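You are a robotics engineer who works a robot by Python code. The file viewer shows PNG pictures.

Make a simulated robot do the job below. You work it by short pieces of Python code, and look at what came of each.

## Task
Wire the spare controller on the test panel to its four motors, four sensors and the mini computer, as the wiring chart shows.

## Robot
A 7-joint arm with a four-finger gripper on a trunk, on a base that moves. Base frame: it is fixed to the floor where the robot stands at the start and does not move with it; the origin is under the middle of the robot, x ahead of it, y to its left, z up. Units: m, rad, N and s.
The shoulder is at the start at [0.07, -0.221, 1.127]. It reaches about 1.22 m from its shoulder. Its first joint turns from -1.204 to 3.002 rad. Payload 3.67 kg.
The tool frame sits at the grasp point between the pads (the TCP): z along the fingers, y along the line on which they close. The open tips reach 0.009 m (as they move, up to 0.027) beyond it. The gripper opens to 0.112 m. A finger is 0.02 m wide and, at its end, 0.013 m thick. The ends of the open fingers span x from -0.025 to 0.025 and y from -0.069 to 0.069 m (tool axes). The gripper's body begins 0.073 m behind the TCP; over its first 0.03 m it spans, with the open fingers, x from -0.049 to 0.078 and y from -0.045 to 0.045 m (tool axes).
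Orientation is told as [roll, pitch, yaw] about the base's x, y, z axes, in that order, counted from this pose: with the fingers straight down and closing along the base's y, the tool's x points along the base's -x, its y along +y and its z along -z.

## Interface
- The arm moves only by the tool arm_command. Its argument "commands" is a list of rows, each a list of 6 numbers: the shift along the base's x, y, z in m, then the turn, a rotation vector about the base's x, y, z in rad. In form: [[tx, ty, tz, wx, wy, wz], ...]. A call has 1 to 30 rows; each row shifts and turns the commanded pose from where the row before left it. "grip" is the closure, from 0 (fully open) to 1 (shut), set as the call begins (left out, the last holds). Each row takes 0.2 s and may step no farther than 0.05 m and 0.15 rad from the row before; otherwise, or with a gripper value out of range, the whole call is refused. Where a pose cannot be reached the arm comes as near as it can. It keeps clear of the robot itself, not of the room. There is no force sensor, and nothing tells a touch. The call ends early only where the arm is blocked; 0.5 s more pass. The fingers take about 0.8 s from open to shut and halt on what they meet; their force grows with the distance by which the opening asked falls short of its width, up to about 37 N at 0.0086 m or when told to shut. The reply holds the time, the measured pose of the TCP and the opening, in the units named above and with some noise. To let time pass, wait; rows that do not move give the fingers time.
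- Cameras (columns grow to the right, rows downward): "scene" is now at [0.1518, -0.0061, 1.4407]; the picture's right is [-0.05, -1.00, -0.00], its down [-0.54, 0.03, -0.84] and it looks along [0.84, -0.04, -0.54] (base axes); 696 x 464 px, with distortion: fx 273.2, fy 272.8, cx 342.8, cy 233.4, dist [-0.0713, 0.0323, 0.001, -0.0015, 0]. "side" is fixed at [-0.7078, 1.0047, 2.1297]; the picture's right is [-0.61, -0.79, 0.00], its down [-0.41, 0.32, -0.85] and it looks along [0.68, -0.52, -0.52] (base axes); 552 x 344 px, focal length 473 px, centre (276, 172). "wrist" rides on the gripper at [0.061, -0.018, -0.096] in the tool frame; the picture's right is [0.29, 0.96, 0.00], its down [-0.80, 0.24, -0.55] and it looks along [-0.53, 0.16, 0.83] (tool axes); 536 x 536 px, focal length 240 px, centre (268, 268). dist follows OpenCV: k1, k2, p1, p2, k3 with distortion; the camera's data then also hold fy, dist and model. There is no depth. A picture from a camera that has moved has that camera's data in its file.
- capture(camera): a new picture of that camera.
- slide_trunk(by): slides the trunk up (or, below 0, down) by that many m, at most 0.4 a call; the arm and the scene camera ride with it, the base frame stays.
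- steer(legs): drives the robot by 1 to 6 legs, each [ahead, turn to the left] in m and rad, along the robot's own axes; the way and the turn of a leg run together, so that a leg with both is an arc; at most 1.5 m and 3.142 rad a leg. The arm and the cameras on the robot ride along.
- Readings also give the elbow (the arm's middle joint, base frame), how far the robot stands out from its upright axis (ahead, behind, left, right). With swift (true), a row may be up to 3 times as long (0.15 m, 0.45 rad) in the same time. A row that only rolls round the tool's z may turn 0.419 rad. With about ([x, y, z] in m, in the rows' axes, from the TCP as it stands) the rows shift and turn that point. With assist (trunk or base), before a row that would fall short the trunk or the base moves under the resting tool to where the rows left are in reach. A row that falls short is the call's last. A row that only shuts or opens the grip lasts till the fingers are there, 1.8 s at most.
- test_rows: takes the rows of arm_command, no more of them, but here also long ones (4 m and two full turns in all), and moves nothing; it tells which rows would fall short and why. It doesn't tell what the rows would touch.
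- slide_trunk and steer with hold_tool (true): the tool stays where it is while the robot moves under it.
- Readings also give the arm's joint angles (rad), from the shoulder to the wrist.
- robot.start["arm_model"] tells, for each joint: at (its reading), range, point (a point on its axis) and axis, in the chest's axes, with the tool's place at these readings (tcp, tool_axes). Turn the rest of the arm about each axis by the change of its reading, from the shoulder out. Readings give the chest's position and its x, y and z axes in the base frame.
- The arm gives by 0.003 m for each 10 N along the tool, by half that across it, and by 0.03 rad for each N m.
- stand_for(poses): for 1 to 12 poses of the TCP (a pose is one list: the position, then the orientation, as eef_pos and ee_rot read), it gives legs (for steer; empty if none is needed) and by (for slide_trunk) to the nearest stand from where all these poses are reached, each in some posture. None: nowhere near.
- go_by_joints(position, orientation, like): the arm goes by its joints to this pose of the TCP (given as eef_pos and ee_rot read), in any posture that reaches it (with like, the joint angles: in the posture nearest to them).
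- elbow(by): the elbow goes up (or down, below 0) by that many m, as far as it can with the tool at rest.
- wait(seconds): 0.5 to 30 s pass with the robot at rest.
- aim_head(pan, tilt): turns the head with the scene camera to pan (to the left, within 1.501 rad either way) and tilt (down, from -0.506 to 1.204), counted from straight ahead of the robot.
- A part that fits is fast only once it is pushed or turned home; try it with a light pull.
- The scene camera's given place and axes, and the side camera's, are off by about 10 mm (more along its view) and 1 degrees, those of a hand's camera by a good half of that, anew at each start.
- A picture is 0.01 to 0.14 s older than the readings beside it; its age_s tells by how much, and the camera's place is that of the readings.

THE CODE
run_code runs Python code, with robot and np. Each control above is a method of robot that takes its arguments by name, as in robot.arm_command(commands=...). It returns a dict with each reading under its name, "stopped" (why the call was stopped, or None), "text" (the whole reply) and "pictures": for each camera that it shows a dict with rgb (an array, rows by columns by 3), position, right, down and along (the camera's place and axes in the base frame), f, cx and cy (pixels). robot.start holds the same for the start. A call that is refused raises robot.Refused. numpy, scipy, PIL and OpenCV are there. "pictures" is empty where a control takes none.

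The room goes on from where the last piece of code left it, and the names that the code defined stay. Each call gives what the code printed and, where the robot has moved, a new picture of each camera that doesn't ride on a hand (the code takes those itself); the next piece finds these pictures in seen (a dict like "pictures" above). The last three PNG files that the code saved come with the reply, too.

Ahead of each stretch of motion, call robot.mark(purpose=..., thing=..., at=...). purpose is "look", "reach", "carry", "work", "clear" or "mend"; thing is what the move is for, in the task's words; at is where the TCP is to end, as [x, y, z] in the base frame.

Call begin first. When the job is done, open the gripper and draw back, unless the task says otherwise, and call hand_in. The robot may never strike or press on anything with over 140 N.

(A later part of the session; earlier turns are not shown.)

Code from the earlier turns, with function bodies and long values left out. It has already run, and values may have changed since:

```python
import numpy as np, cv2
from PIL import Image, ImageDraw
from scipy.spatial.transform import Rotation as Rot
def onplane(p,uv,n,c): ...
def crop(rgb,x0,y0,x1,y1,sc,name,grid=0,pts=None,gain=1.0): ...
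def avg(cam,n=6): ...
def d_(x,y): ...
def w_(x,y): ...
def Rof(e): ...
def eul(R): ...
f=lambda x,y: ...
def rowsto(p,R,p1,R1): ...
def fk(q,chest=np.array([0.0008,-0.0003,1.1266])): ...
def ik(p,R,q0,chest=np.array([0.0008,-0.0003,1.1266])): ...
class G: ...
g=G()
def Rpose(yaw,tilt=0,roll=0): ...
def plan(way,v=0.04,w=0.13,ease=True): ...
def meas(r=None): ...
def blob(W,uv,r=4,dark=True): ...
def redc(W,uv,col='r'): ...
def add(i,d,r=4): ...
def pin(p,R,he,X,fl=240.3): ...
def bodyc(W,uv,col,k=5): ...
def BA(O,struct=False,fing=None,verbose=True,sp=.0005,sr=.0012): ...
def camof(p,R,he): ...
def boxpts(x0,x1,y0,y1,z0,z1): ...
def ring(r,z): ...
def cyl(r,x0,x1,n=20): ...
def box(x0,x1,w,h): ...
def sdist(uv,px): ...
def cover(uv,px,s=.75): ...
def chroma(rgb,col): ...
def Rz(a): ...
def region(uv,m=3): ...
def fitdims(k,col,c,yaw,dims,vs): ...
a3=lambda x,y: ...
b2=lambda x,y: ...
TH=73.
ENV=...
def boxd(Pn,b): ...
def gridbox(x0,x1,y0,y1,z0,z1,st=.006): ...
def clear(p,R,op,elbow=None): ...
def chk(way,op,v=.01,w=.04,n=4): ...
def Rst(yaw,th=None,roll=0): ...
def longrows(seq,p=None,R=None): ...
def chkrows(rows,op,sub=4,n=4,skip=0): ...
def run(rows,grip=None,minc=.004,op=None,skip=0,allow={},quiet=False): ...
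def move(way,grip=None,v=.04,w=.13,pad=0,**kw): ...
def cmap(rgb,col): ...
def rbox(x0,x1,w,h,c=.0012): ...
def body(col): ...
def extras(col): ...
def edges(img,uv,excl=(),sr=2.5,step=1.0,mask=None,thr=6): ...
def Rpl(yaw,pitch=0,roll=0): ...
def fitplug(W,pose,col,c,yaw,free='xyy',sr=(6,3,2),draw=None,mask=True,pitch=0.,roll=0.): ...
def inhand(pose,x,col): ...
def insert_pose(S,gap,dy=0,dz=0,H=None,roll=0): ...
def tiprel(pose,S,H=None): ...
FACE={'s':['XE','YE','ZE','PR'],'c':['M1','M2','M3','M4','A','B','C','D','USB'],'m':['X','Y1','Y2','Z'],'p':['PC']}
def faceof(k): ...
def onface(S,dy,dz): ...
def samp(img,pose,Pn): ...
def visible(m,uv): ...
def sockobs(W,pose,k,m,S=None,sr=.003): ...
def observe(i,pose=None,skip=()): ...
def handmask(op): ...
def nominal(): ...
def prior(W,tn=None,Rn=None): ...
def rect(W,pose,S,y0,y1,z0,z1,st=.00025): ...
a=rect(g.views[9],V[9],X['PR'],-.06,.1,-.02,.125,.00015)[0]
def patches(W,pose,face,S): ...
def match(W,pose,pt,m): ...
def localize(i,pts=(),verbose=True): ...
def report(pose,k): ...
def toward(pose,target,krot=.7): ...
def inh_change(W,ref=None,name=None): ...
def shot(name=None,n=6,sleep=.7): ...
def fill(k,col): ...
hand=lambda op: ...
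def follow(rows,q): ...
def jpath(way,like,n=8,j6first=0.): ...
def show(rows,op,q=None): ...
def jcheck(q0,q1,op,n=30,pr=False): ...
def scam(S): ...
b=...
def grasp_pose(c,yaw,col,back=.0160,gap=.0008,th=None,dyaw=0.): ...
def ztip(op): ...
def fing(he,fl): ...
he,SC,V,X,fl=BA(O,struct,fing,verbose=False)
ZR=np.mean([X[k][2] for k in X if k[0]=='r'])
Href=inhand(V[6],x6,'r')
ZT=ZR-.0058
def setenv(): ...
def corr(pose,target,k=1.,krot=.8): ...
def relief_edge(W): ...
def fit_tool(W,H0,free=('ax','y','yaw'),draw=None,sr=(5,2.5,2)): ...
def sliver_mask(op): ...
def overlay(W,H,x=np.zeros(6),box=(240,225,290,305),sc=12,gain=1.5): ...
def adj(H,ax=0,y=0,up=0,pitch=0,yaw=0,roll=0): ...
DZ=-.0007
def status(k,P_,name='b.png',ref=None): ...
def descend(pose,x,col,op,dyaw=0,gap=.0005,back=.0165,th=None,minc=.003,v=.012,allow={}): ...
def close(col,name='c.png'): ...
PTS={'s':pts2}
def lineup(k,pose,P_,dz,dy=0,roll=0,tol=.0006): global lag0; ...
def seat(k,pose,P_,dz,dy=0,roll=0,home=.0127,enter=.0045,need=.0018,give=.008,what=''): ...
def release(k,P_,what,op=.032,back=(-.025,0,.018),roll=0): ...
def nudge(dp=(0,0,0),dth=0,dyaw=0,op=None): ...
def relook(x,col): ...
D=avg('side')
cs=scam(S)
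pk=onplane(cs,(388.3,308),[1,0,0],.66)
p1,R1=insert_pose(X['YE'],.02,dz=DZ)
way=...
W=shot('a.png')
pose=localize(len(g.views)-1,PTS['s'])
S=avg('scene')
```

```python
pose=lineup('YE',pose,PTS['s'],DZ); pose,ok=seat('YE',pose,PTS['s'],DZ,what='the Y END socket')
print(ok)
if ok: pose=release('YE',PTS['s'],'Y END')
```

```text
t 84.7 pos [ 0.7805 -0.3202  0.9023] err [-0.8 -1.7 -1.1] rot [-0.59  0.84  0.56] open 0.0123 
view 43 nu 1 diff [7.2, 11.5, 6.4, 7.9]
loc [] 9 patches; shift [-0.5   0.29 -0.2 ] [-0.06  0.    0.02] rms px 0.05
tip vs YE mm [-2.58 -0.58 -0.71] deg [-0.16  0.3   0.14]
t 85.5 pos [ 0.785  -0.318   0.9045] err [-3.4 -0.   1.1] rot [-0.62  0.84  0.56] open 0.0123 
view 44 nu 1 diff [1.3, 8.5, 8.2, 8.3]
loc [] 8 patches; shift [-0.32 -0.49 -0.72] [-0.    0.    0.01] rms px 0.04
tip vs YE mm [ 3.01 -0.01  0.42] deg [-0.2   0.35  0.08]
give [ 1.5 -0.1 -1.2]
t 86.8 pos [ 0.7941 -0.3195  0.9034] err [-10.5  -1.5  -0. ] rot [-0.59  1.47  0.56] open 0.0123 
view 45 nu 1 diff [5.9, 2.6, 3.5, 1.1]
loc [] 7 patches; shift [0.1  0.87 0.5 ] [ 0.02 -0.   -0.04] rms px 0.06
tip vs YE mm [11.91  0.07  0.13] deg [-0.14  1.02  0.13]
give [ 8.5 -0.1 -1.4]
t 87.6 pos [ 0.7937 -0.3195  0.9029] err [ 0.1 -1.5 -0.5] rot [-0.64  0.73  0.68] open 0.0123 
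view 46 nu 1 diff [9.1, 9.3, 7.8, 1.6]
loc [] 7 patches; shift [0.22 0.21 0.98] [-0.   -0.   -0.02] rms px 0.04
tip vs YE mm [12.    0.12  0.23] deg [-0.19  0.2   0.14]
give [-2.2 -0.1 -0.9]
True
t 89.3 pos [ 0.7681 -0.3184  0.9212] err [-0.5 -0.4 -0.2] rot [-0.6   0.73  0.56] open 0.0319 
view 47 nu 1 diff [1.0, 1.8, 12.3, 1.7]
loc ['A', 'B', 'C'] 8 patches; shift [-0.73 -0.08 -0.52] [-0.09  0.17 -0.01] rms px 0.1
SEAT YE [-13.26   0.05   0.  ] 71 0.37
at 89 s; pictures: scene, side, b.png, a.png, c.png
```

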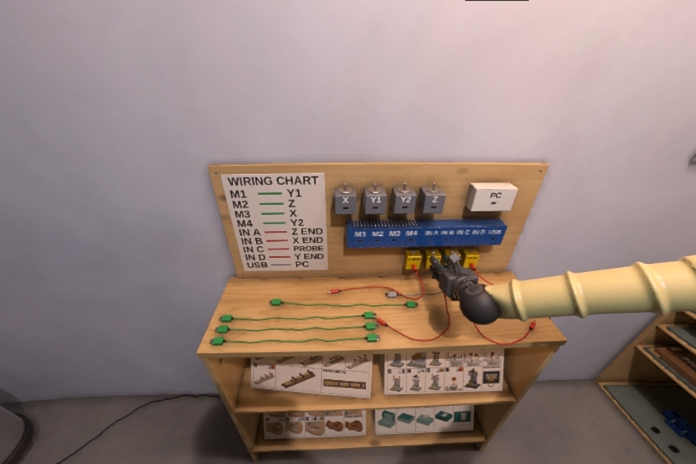

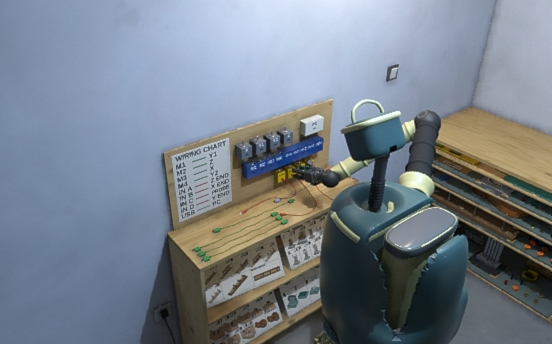

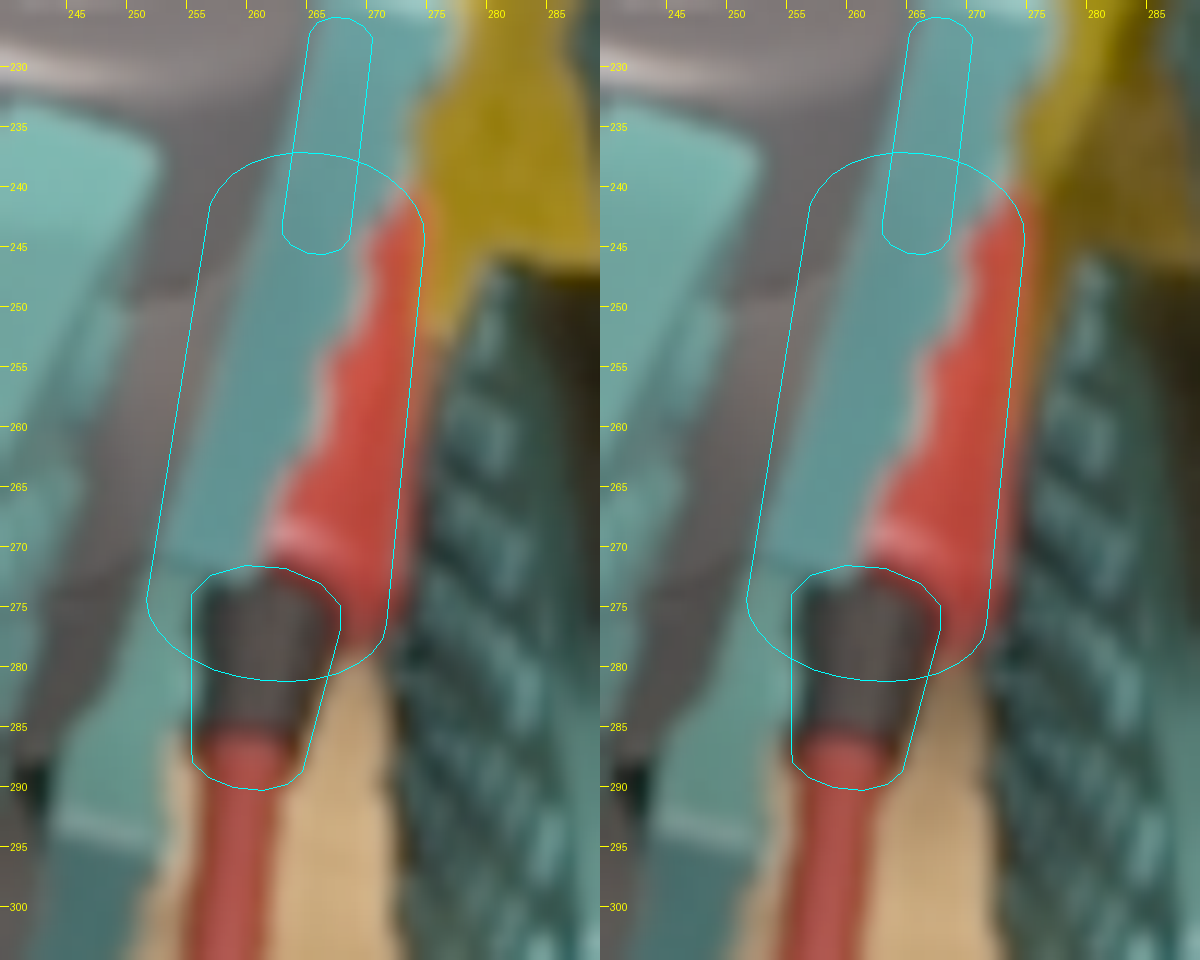

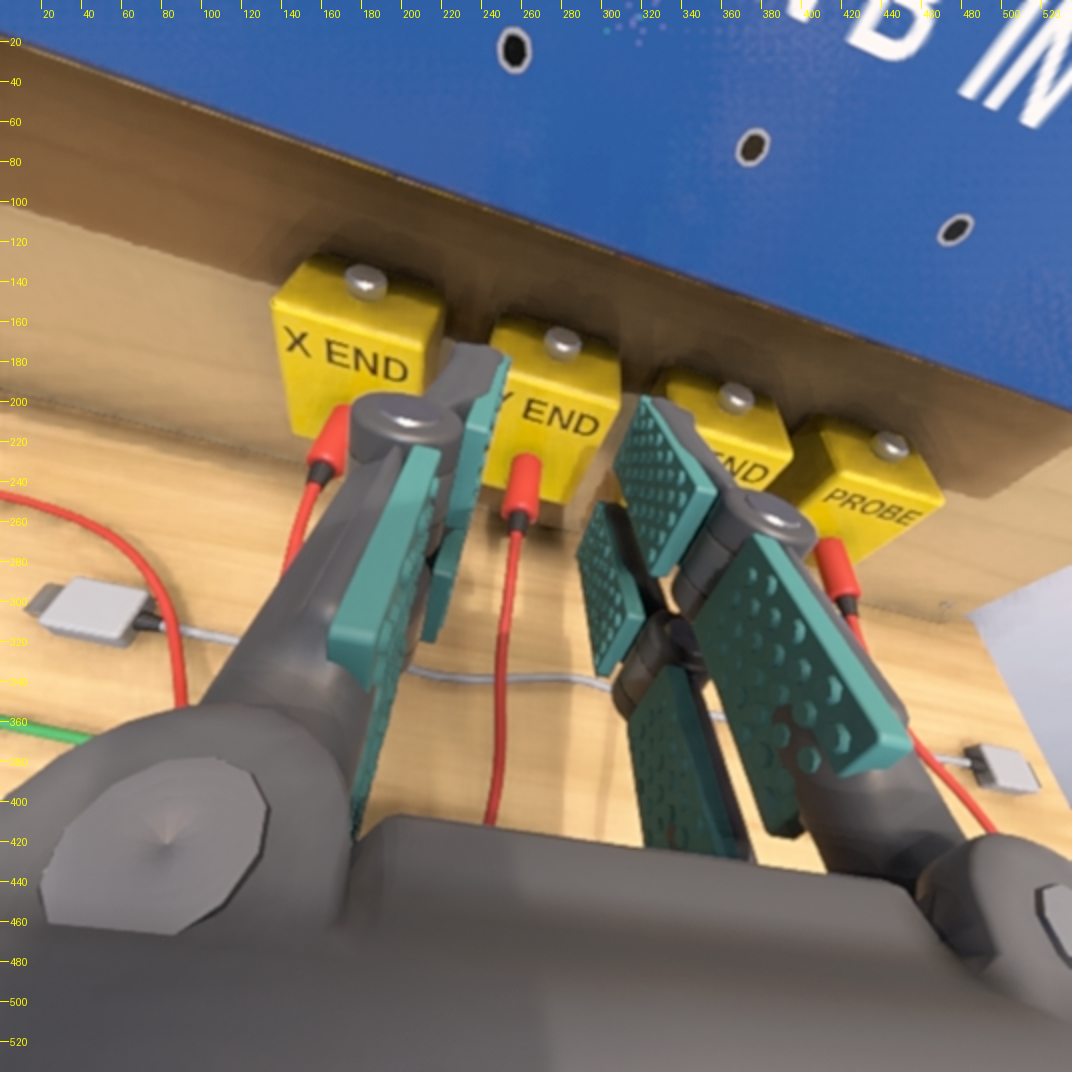

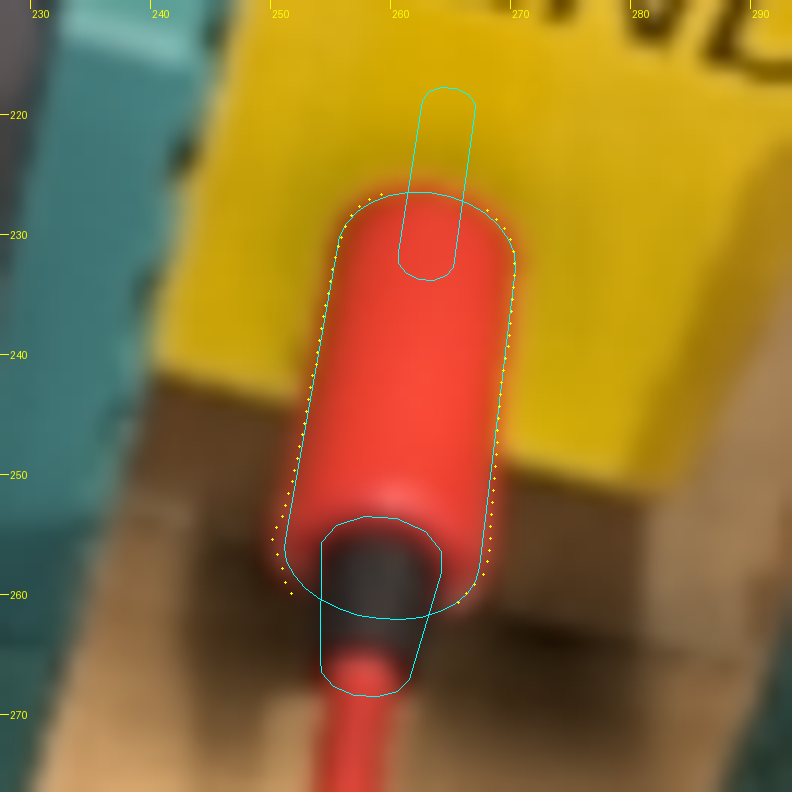

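```python
import inspect
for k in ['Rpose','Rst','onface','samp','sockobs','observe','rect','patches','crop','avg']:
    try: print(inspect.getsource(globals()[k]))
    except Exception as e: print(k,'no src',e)
print(FACE, TH)
try: print(face)
except Exception as e: print(e)
S=avg('scene',8)
crop(S['rgb'],190,230,580,380,4,'a.png',20,gain=1.3)
```

```text
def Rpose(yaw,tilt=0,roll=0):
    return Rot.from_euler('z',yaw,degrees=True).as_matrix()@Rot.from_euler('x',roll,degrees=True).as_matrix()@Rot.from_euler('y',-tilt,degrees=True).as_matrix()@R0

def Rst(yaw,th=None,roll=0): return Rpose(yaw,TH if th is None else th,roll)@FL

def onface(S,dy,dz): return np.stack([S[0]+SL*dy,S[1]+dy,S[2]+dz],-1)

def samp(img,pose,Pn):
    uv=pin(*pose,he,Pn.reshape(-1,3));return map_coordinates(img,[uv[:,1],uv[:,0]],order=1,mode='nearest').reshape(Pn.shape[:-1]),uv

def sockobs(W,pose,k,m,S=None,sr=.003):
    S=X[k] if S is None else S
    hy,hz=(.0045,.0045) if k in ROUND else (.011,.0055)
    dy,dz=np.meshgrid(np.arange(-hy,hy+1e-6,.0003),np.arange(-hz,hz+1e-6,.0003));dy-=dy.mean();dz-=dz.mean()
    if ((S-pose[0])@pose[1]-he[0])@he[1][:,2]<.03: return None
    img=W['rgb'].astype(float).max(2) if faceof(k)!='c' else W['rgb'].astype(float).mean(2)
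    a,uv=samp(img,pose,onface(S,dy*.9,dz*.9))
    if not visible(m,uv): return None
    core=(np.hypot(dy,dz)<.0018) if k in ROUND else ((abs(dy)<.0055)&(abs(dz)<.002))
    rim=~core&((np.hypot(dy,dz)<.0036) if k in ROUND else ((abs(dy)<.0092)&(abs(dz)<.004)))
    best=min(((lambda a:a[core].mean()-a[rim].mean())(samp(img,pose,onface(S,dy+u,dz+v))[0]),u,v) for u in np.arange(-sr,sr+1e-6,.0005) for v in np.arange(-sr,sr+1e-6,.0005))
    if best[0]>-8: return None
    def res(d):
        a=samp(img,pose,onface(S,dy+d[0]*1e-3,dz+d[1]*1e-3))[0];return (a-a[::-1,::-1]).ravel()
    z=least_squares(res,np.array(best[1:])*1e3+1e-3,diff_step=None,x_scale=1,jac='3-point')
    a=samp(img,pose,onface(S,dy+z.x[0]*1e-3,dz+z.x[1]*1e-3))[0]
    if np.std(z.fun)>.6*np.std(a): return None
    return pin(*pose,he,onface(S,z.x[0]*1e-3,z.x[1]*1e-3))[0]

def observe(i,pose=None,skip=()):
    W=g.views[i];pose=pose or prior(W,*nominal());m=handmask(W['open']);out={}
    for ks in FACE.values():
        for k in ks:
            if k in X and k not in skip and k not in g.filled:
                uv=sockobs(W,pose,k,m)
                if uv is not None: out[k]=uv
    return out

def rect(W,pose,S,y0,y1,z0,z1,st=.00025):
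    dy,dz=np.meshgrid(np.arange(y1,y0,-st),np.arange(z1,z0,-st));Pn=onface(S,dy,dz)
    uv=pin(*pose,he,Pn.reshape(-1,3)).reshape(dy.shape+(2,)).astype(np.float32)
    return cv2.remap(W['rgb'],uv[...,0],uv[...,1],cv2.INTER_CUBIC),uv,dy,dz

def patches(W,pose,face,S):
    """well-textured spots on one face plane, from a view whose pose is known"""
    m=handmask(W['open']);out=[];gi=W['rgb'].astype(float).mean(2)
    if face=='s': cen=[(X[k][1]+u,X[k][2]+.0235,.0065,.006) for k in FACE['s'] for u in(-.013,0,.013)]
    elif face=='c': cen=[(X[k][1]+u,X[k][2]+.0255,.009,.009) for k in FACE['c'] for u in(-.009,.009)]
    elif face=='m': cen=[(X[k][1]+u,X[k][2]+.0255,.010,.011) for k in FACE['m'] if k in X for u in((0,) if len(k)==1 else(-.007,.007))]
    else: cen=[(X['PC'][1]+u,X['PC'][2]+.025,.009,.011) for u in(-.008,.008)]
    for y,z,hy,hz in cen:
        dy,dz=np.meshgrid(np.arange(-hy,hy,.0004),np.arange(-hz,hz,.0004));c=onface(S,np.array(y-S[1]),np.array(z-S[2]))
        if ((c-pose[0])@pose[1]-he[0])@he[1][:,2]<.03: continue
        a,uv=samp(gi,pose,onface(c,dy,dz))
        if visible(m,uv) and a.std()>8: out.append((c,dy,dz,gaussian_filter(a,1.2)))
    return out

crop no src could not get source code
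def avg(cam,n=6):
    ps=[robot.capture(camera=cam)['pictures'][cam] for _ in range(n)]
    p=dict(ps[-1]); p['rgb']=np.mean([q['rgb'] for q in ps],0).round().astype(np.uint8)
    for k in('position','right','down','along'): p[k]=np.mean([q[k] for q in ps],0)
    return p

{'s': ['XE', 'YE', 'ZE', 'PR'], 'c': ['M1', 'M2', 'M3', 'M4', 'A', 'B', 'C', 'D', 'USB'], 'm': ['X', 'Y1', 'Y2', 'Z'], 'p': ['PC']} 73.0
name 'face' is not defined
at 89 s; pictures: a.png
```

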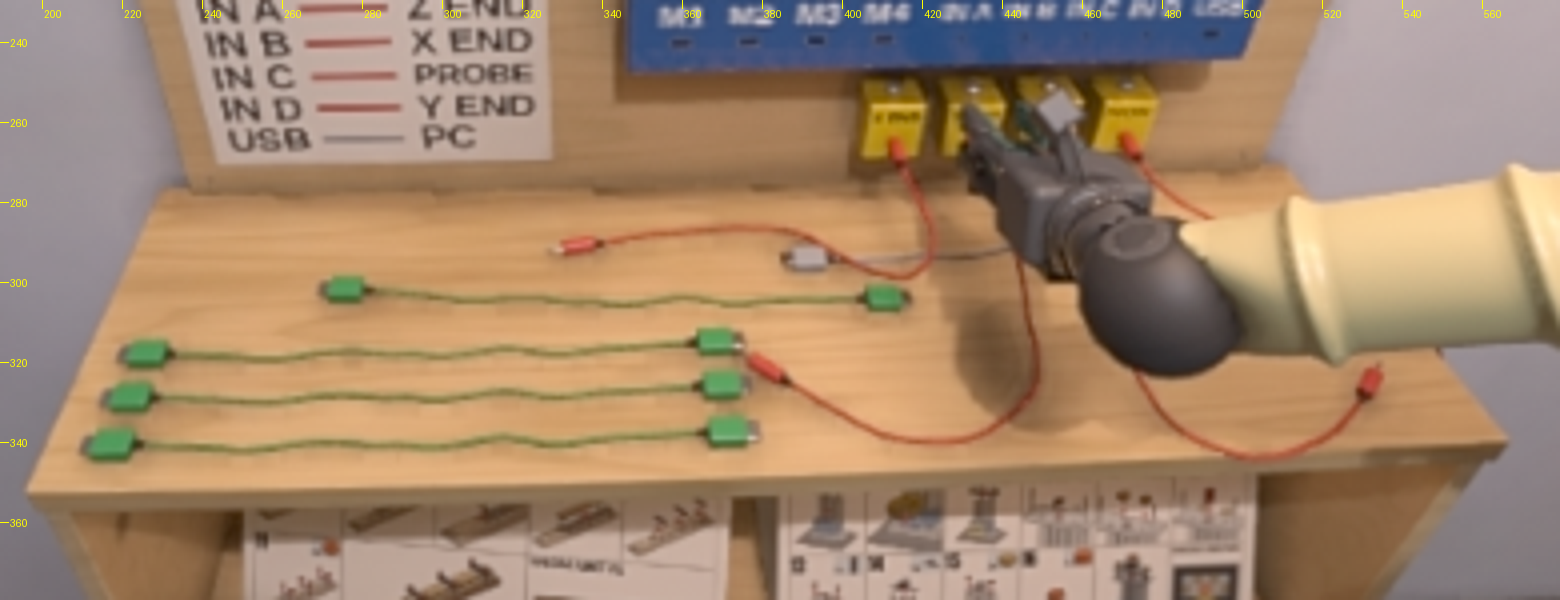

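```python
C=scam(S)
def sp(u,v,z=None): return onplane(C,(u,v),np.array([0,0,1.]),z if z is not None else ZR)
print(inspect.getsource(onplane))
a=crop(S['rgb'],355,305,405,345,16,None,5,gain=1.3);b=crop(S['rgb'],510,310,560,350,16,None,5,gain=1.3)
Image.fromarray(np.hstack([np.array(a),np.array(b)])).save('a.png')
print(robot.start['arm_model'])
```

```text
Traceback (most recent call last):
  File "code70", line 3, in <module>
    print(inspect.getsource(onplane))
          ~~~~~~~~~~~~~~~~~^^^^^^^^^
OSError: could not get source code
at 89 s; pictures: none, as the robot has not moved
```

```python
for args in [((0,0,1),ZR),(2,ZR)]:
    try: print(args,onplane(C,(381,321),*args))
    except Exception as e: print(args,e)
a=crop(S['rgb'],355,305,405,345,16,None,5,gain=1.3);b=crop(S['rgb'],510,310,560,350,16,None,5,gain=1.3)
Image.fromarray(np.hstack([np.array(a),np.array(b)])).save('a.png')
print(robot.start['arm_model'])
```

```text
((0, 0, 1), np.float64(0.8063314626337599)) [ 0.66819365 -0.13287381  0.80633146]
(2, np.float64(0.8063314626337599)) matmul: Input operand 0 does not have enough dimensions (has 0, gufunc core with signature (n?,k),(k,m?)->(n?,m?) requires 1)
{'at': [2.95798, 0.3639, -0.64438, 2.17293, -0.29671, -0.61994, -0.46635], 'range': [[-1.15192, 2.96706], [-0.40143, 2.56563], [-2.56563, 2.56563], [0.03491, 2.51327], [-2.86234, 2.86234], [-2.00713, 2.00713], [-3.00197, 3.00197]], 'point': [[0.0699, -0.1356, 0.0002], [0.0699, -0.2209, 0.0002], [0.0965, -0.2764, 0.1436], [0.1858, -0.4263, 0.4651], [0.2862, -0.4888, 0.3604], [0.4556, -0.5742, 0.0948], [0.4556, -0.5742, 0.0398]], 'axis': [[0.0, -1.0, 0.0005], [0.9832, -0.0001, -0.1824], [0.1705, -0.3555, 0.919], [0.6426, 0.7472, 0.1698], [0.5191, -0.2615, -0.8137], [-0.4498, -0.8931, 0.0001], [0.0002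, -0.0003, -1.0]], 'slides': [False, False, False, False, False, False, False], 'tcp': [0.4557, -0.5742, -0.1267], 'tool_axes': [[-1.0, 0.0001, -0.0002], [0.0001, 1.0, -0.0003], [0.0002, -0.0003, -1.0]]}
at 89 s; pictures: a.png
```

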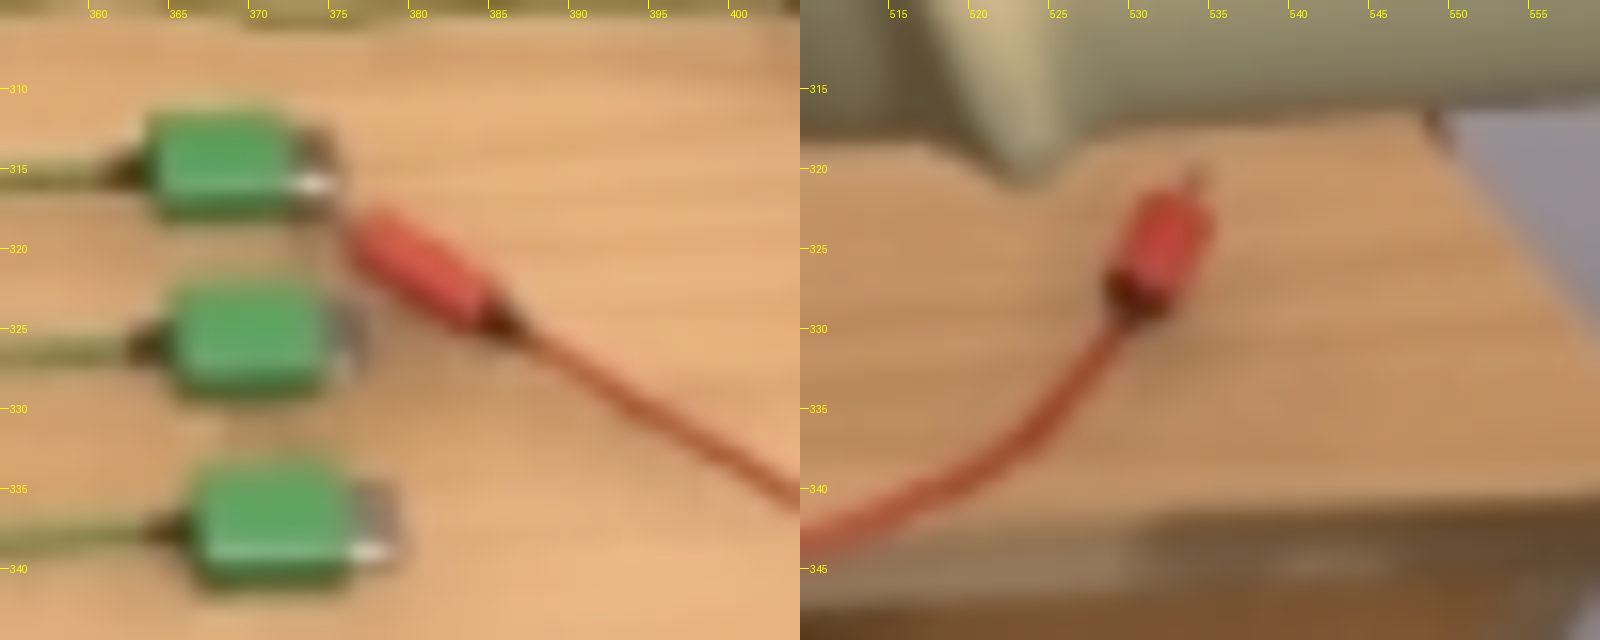

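```python
def sp(u,v,z=None,C_=None): return onplane(C_ or C,(u,v),(0,0,1),z if z is not None else ZR)
a_,b_=sp(376.5,318.8),sp(386.5,324.5);c=sp(380.5,321);yaw=np.arctan2(*(a_-b_)[1::-1]);print(c,np.degrees(yaw),sp(369.5,325.3),sp(368,314.3))
a_,b_=sp(533.5,320.5),sp(529.5,328.5);print('r4R',sp(531.7,324),np.degrees(np.arctan2(*(a_-b_)[1::-1])))
for k,(x_,y_) in dict(g1L=(.753,.182),g1R=(.729,-.232),g2L=(.693,.314),g2R=(.692,-.099),g3L=(.656,.315),g3R=(.654,-.099),g4L=(.616,.314),g4R=(.615,-.099),uL=(.777,-.184),uR=(.778,-.593)).items():
    s=1 if k[-1]=='L' else -1
    ENV['o'+k]=(x_-.009,x_+.009,y_-(.02 if s>0 else .0215),y_+(.0215 if s>0 else .02),ZT,ZT+.0105)
pg,Rg=grasp_pose(c,yaw,'r',back=.0165,gap=.0005)
print(clear(pg,Rg,.028)[:5])
pre=pg+Rz(yaw)@[-.006,0,.024]
way=[(g.p+[-.045,.03,.005],Rst(12)),((g.p+pre)/2+[-.03,.02,.01],Rst(35)),(pre,Rg)]
rows=plan(way,.04,.13);show(rows,.032,np.array(g.last['joint angles']))
```

```text
[ 0.66825374 -0.13144757  0.80633146] 50.25712113380539 [ 0.65460309 -0.09842103  0.80633146] [ 0.69395037 -0.09843265  0.80633146]
r4R [ 0.63551342 -0.56479796  0.80633146] -47.45853997541962
[(np.float64(-0.0020923077345222085), 'finger', 'og3R'), (np.float64(0.0004166013078884534), 'finger', 'table'), (np.float64(0.01029431678583359), 'box', 'table'), (np.float64(0.011633317118816433), 'knuckle', 'table'), (np.float64(0.014026896043285168), 'finger', 'og4R')]
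8 every row is in reach [(('finger', 'og3R'), 14, 8), (('finger', 'plugYE'), 16, 1), (('finger', 'og4R'), 20, 8)]
[[ 2.14  1.05  0.56  2.25 -0.11  0.95  2.05  0.  ]
 [ 2.13  1.16  0.56  2.31 -0.38  0.63  2.04  0.  ]
 [ 1.86  1.15  0.76  2.26 -0.81  0.35  2.22  0.  ]]
at 89 s; pictures: scene, side
```

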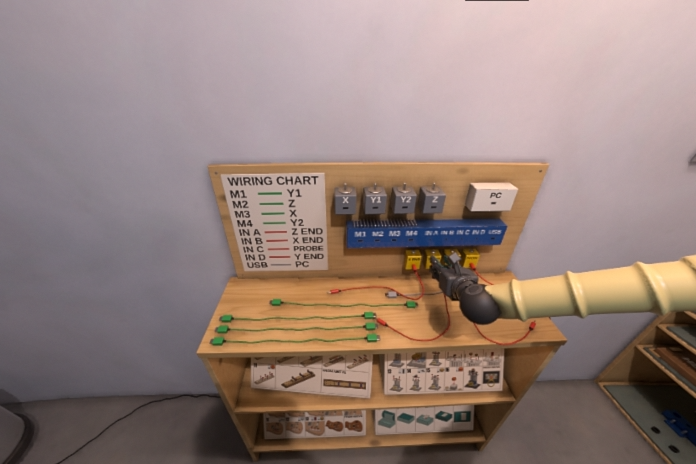

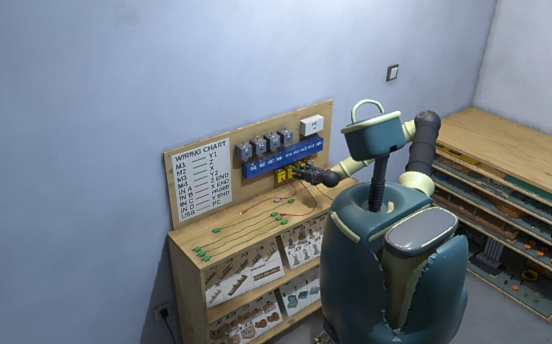

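```python
robot.mark(purpose='reach',thing='free plug of the Y END lead',at=pg.tolist())
r=run(rows,grip=1-.021/.112,op=.032)
W=shot('a.png');pose=prior(W)
x,inf=fitplug(W,pose,'r',c,yaw,'xyy',sr=(8,4,2),draw='b.png');print(x[:3],np.degrees(x[3]),inf)
xg3,inf=fitplug(W,pose,'g',[.654,-.099,.8058],-np.pi/2,'xyy',sr=(5,3,2),draw='c.png');print(xg3[:3],np.degrees(xg3[3]),inf)
```

```text
clear [('finger/og3R', 14.4, 8), ('finger/plugYE', 15.6, 1), ('finger/og4R', 20.1, 8)] rows 8
t 91.4 pos [ 0.647  -0.1546  0.8553] err [-3.3 -1.6 -1.2] rot [-1.02 -0.27  0.61] open 0.0207 ('q', [1.806, 1.145, 0.796, 2.251, -0.892, 0.302, 2.251], 'el', [0.3065, -0.6821, 1.1569], 'ch', [0.0004, -0.0, 1.1253])
view 48 nu 1 diff [5.9, 6.8, 13.4, 10.6]
[ 0.66859824 -0.13131824  0.80633146] 48.671405624954375 {'n': 37, 'rms': 0.0905448222076146, 'bias': -0.00434958254970752, 'uv': array([257.6804894 , 269.20240351])}
Traceback (most recent call last):
  File "code73", line 5, in <module>
    xg3,inf=fitplug(W,pose,'g',[.654,-.099,.8058],-np.pi/2,'xyy',sr=(5,3,2),draw='c.png');print(xg3[:3],np.degrees(xg3[3]),inf)
            ~~~~~~~^^^^^^^^^^^^^^^^^^^^^^^^^^^^^^^^^^^^^^^^^^^^^^^^^^^^^^^^^^^^^^^^^^^^^^
  File "code19", line 48, in fitplug
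    z=least_squares(res,np.zeros(len(idx)),x_scale=np.array([1e-3,1e-3,1e-3,.05,.05,.05])[idx],loss='soft_l1',f_scale=.3);x[idx]+=z.x
  File "code19", line 47, in res
    y=x.copy();y[idx]+=d;return sdist(T(y,B),e)
                                ~~~~~^^^^^^^^^^
  File "code13", line 6, in sdist
    eq=ConvexHull(uv).equations; return (px@eq[:,:2].T+eq[:,2]).max(1)
                                         ~~^~~~~~~~~~~
ValueError: matmul: Input operand 1 has a mismatch in its core dimension 0, with gufunc signature (n?,k),(k,m?)->(n?,m?) (size 2 is different from 0)
at 91 s; pictures: scene, side, a.png, b.png
```

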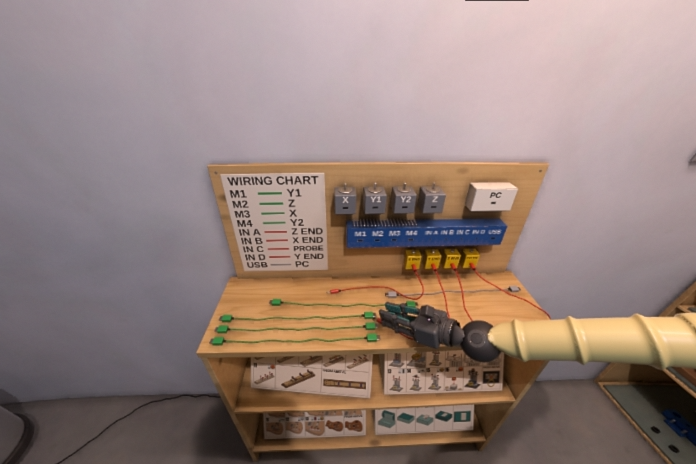

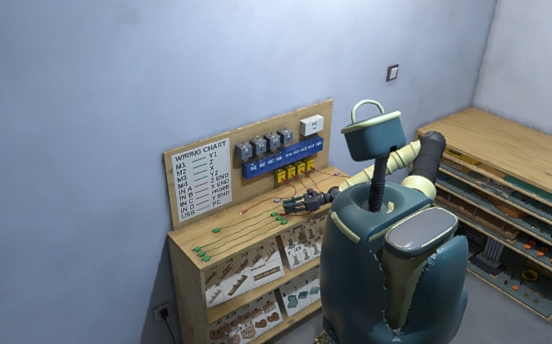

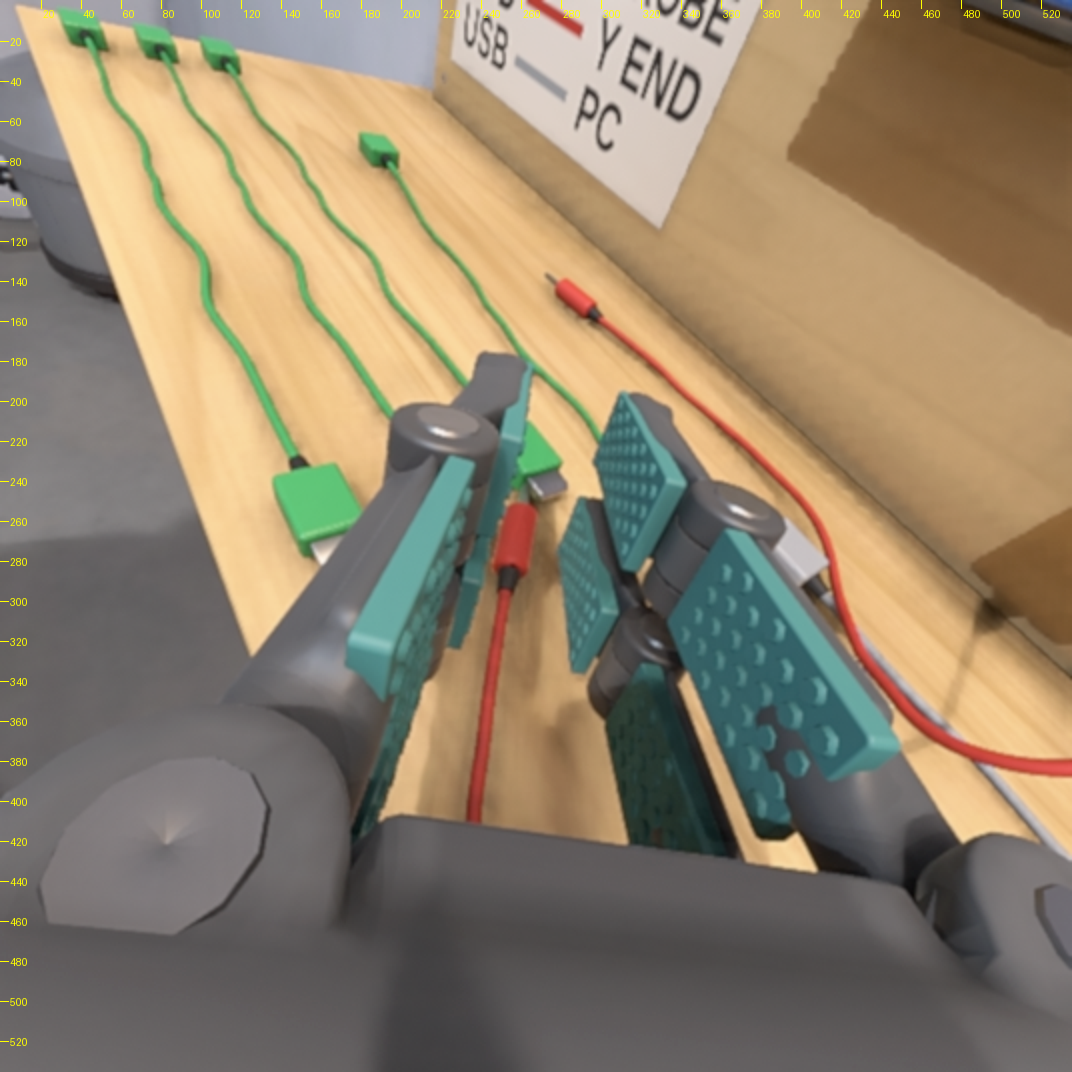

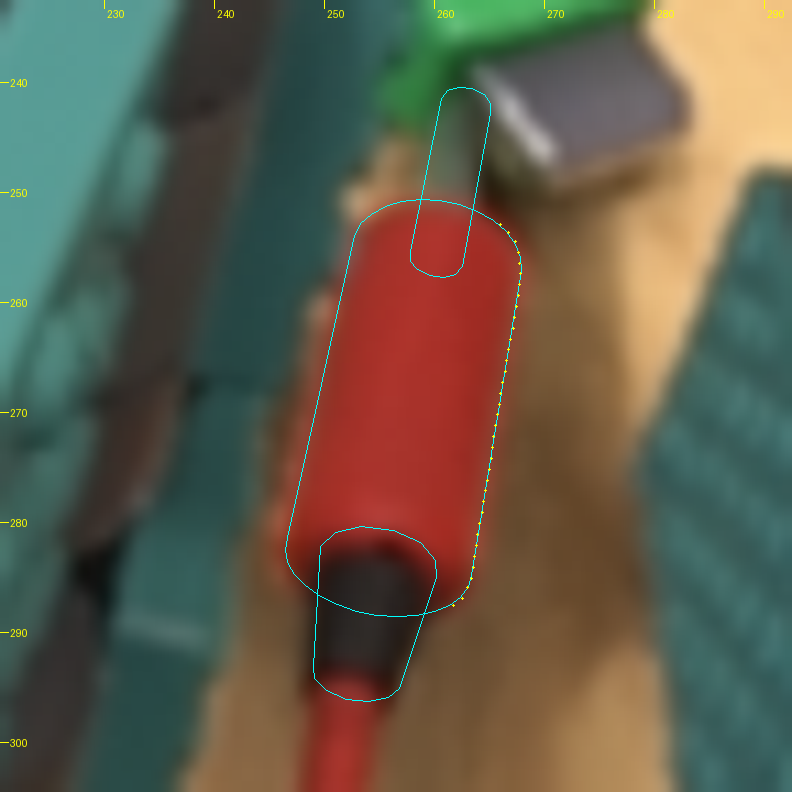

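```python
print(clear(*grasp_pose(x[:3],x[3],'r',back=.0165,gap=.0005),.021)[:4])
pose,xg,d,dy_=descend(pose,x,'r',.021,allow={('finger','og3R'):-.001})
```

```text
[(np.float64(-0.0023783720540468956), 'finger', 'og3R'), (np.float64(0.00047118989824879165), 'finger', 'table'), (np.float64(0.01029431678583359), 'box', 'table'), (np.float64(0.011687905709176771), 'knuckle', 'table')]
clear [('finger/og3R', -3.7, 4), ('finger/table', 2.5, 4), ('box/table', 11.5, 4)] rows 4
Traceback (most recent call last):
  File "code74", line 2, in <module>
    pose,xg,d,dy_=descend(pose,x,'r',.021,allow={('finger','og3R'):-.001})
                  ~~~~~~~^^^^^^^^^^^^^^^^^^^^^^^^^^^^^^^^^^^^^^^^^^^^^^^^^
  File "code55", line 5, in descend
    r=move([(g.p+(t[0]-g.p)*[.9,.9,.55],t[1]),t],grip=1-op/.112,v=v,minc=minc,allow=a,op=op)
  File "code18", line 34, in move
    return run(rows,grip,**kw)
  File "code18", line 19, in run
    if v[0]<allow.get(k,minc): raise RuntimeError(f'too near {k} {v}')
                               ^^^^^^^^^^^^^^^^^^^^^^^^^^^^^^^^^^^^^^^
RuntimeError: too near ('finger', 'og3R') (-0.003654271163650802, 4)
at 91 s; pictures: none, as the robot has not moved
```

```python
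def descend2(pose,x,col,op,dyaw=0,gap=.0005,back=.0165,th=None,minc=.003,v=.012,allow={},side=0.,behind=0.):
    pg,Rg=grasp_pose(x[:3]+Rz(x[3])@[0,side,0],x[3],col,back=back,gap=gap,dyaw=dyaw,th=th)
    t=corr(pose,(pg,Rg));a={('finger','table'):-.002};a.update(allow)
    mid=g.p+(t[0]-g.p)*[.9,.9,.55]
    if behind: mid=t[0]+Rz(x[3])@[-behind,0,.004]
    r=move([(mid,t[1]),t],grip=1-op/.112,v=v,minc=minc,allow=a,op=op)
    W=shot();pose=prior(W)
    print('pose-target',((pose[0]-pg)*1e3).round(1),np.degrees(Rot.from_matrix(pose[1]@Rg.T).as_rotvec()).round(2))
    xg,inf=fitplug(W,pose,col,x[:3],x[3],'xyy',draw='b.png');xf,inf2=fitplug(W,pose,col,xg[:3],xg[3],'xyzy')
    A=pose[0]+pose[1]@[-.025,0,.026];d=Rz(xg[3]).T@(xg[:3]-A);yw=np.arctan2(pose[1][1,2],pose[1][0,2])
    print('centre from apex (along, side, up) mm',(d*1e3).round(2),'dyaw',np.degrees(xg[3]-yw).round(1),'free z',round((xf[2]-xg[2])*1e3,2),'n',inf['n'],'rms',round(inf['rms'],2))
    g.pre=(len(g.views)-1,pose,xg);return pose,xg,d,np.degrees(xg[3]-yw)
pose,xg,d,dy_=descend2(pose,x,'r',.0175,back=.017,side=-.001,behind=.005,allow={('finger','og3R'):-.003})
```

```text
clear [('finger/og3R', -2.3, 4), ('finger/table', 2.6, 4), ('box/table', 11.5, 4)] rows 4
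t 92.4 pos [ 0.6551 -0.1469  0.8346] err [-2.1  0.2 -0.1] rot [-1.15 -0.39  0.8 ] open 0.0176 ('q', [1.749, 1.105, 0.812, 2.227, -0.897, 0.363, 2.26], 'el', [0.3293, -0.6724, 1.1477], 'ch', [0.0006, -0.0001, 1.1253])
view 49 nu 1 diff [7.7, 9.6, 8.1, 5.9]
pose-target [0.8 1.1 1.6] [-0.3  -0.19  0.61]
centre from apex (along, side, up) mm [1.95 1.36 3.75] dyaw -0.8 free z -0.08 n 36 rms 0.09
at 92 s; pictures: scene, side, b.png
```

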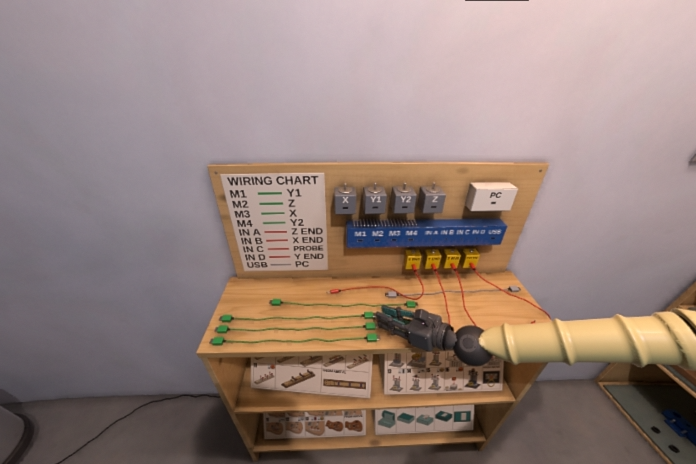

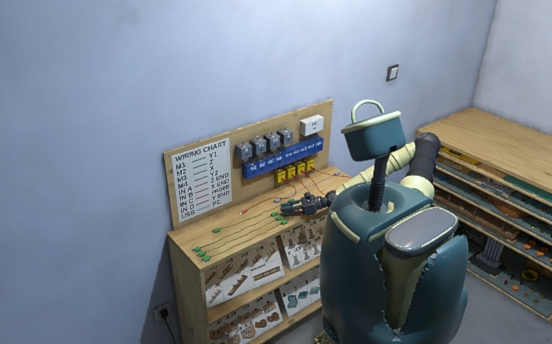

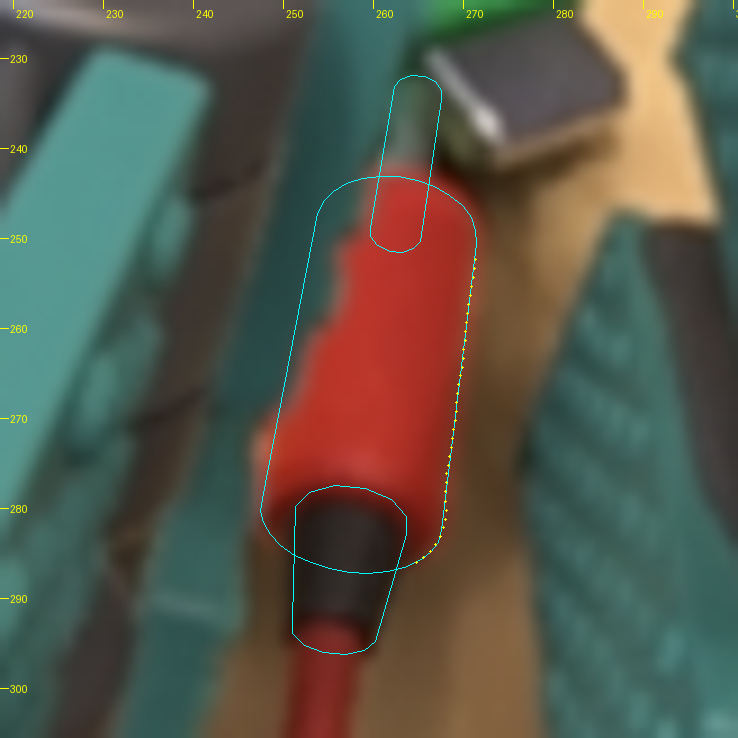

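```python
r=move([nudge(Rz(xg[3])@[-.0019,0,-.0014])],minc=.003,allow={('finger','og3R'):-.003,('finger','table'):-.002},quiet=True)
pose,xg,d,dy_=relook(x,'r')
W=g.views[-1];x2,inf=fitplug(W,pose,'r',xg[:3],xg[3],'xyy',mask=False,draw='c.png');print(Rz(x2[3]).T@(x2[:3]-pose[0]-pose[1]@[-.025,0,.026])*1e3,inf)
```

```text
t 92.9 pos [ 0.6537 -0.1491  0.8332] err [-2.2 -0.6 -0.1] rot [-1.18 -0.43  0.75] open 0.0176 
view 50 nu 1 diff [7.0, 4.9, 3.9, 2.2]
centre from apex (along, side, up) mm [3.89 1.25 4.61] dyaw -0.5 free z -3.87 n 36 rms 0.12 tilt 72.9
[1.85050497 0.38449314 4.60696786] {'n': 60, 'rms': 0.7916601514511828, 'bias': -0.13453713500021536, 'uv': array([262.62501499, 264.31247744])}
at 93 s; pictures: scene, side, b.png, c.png
```

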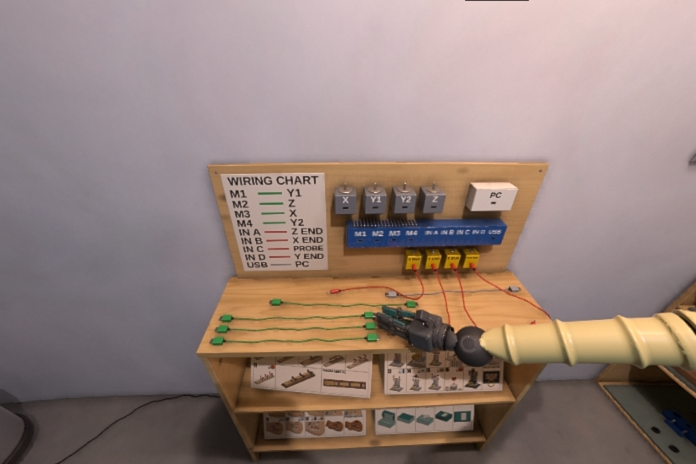

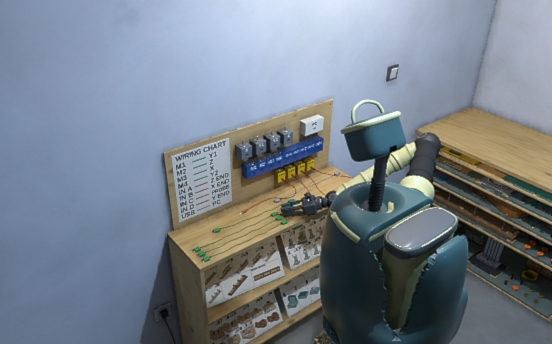

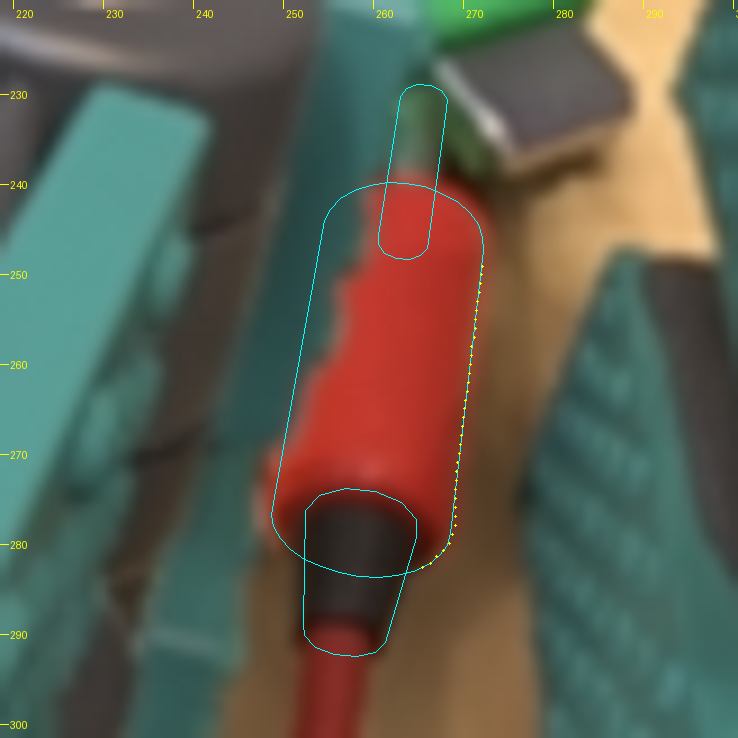

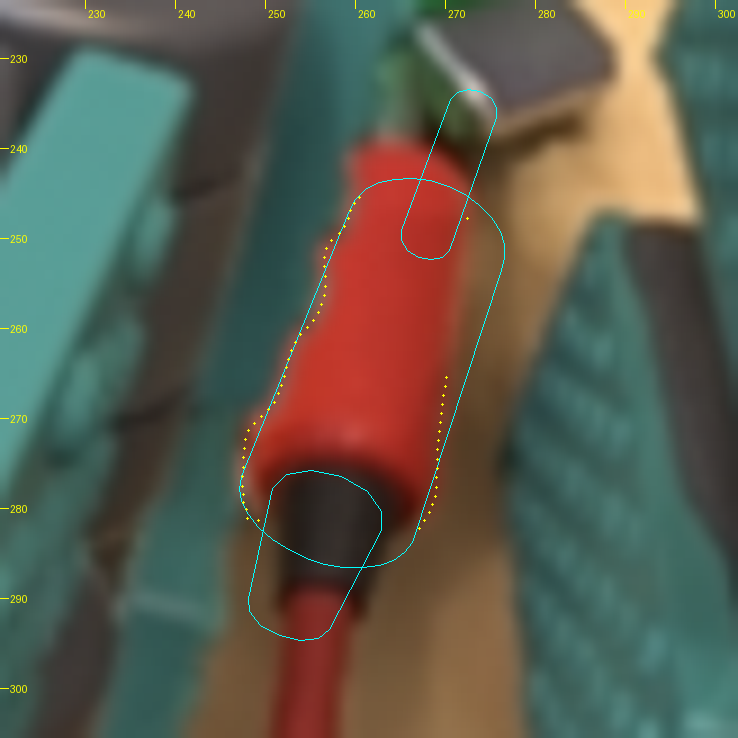

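```python
i_,p_,xg=g.pre;xg=xg.copy();xg[:3]+=Rz(xg[3])@[.0004,0,0];g.pre=(i_,p_,xg)
close('r')
pi,Ri=insert_pose(X['D'],.045,dz=DZ)
way=[(g.p+[0,-.003,.035],g.R),(np.array([.675,-.25,.965]),Rst(28)),(pi+[-.03,.04,.003],Rst(4)),(pi,Ri)]
rows=plan(way,.035,.12);show(rows,.012,np.array(g.last['joint angles']));print(pi,DZ)
```

```text
Traceback (most recent call last):
  File "code77", line 2, in <module>
    close('r')
    ~~~~~^^^^^
  File "code55", line 14, in close
    r=run(np.zeros((1,6)),grip=1,minc=0,allow={('finger','table'):-.003},quiet=True)
  File "code18", line 19, in run
    if v[0]<allow.get(k,minc): raise RuntimeError(f'too near {k} {v}')
                               ^^^^^^^^^^^^^^^^^^^^^^^^^^^^^^^^^^^^^^^
RuntimeError: too near ('finger', 'og3R') (-0.0011952103356787092, 1)
at 93 s; pictures: none, as the robot has not moved
```

```python
def close(col,name='c.png',ref=None):
    i,pose,xg=g.pre
    r=run(np.zeros((1,6)),grip=1,minc=-.006,quiet=True)
    W=shot();p2=prior(W);dz=(p2[0][2]-pose[0][2])/2
    yw=np.arctan2(pose[1][1,2],pose[1][0,2])
    g.H=inhand((pose[0]+[0,0,dz],pose[1]),np.r_[xg[:3],yw,0,0],col);print('dz of second reading',round(dz*2e3,2),'H vs ref',(g.H['R'].T@(g.H['c']-Href['c'])*1e3).round(2))
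    g.ref=W
    Image.fromarray(np.hstack([overlay(g.views[7],Href),overlay(W,g.H)])).save(name)
close('r')
pi,Ri=insert_pose(X['D'],.045,dz=DZ)
way=[(g.p+[0,-.003,.035],g.R),(np.array([.675,-.25,.965]),Rst(28)),(pi+[-.03,.04,.003],Rst(4)),(pi,Ri)]
rows=plan(way,.035,.12);show(rows,.012,np.array(g.last['joint angles']));print(pi,DZ)
```

```text
t 93.5 pos [ 0.6541 -0.1479  0.8328] err [-1.8  0.6 -0.5] rot [-1.08 -0.49  0.75] open 0.012 
view 51 nu 1 diff [9.3, 5.2, 14.2, 5.8]
dz of second reading -0.25 H vs ref [-0.65  0.   -0.8 ]
12 every row is in reach [(('finger', 'og3R'), 2, 1), (('finger', 'table'), 7, 1), (('box', 'table'), 15, 1)]
[[ 1.79  1.12  0.81  2.25 -0.86  0.36  2.26  0.  ]
 [ 2.17  1.16  0.56  2.35 -0.45  0.48  2.05  0.  ]
 [ 2.5   1.23  0.32  2.38 -0.16  0.6   1.9   0.  ]
 [ 2.74  1.28  0.14  2.34  0.03  0.74  1.82  0.  ]]
[ 0.72732742 -0.43300902  1.0079413 ] -0.0007
at 94 s; pictures: scene, side, c.png
```

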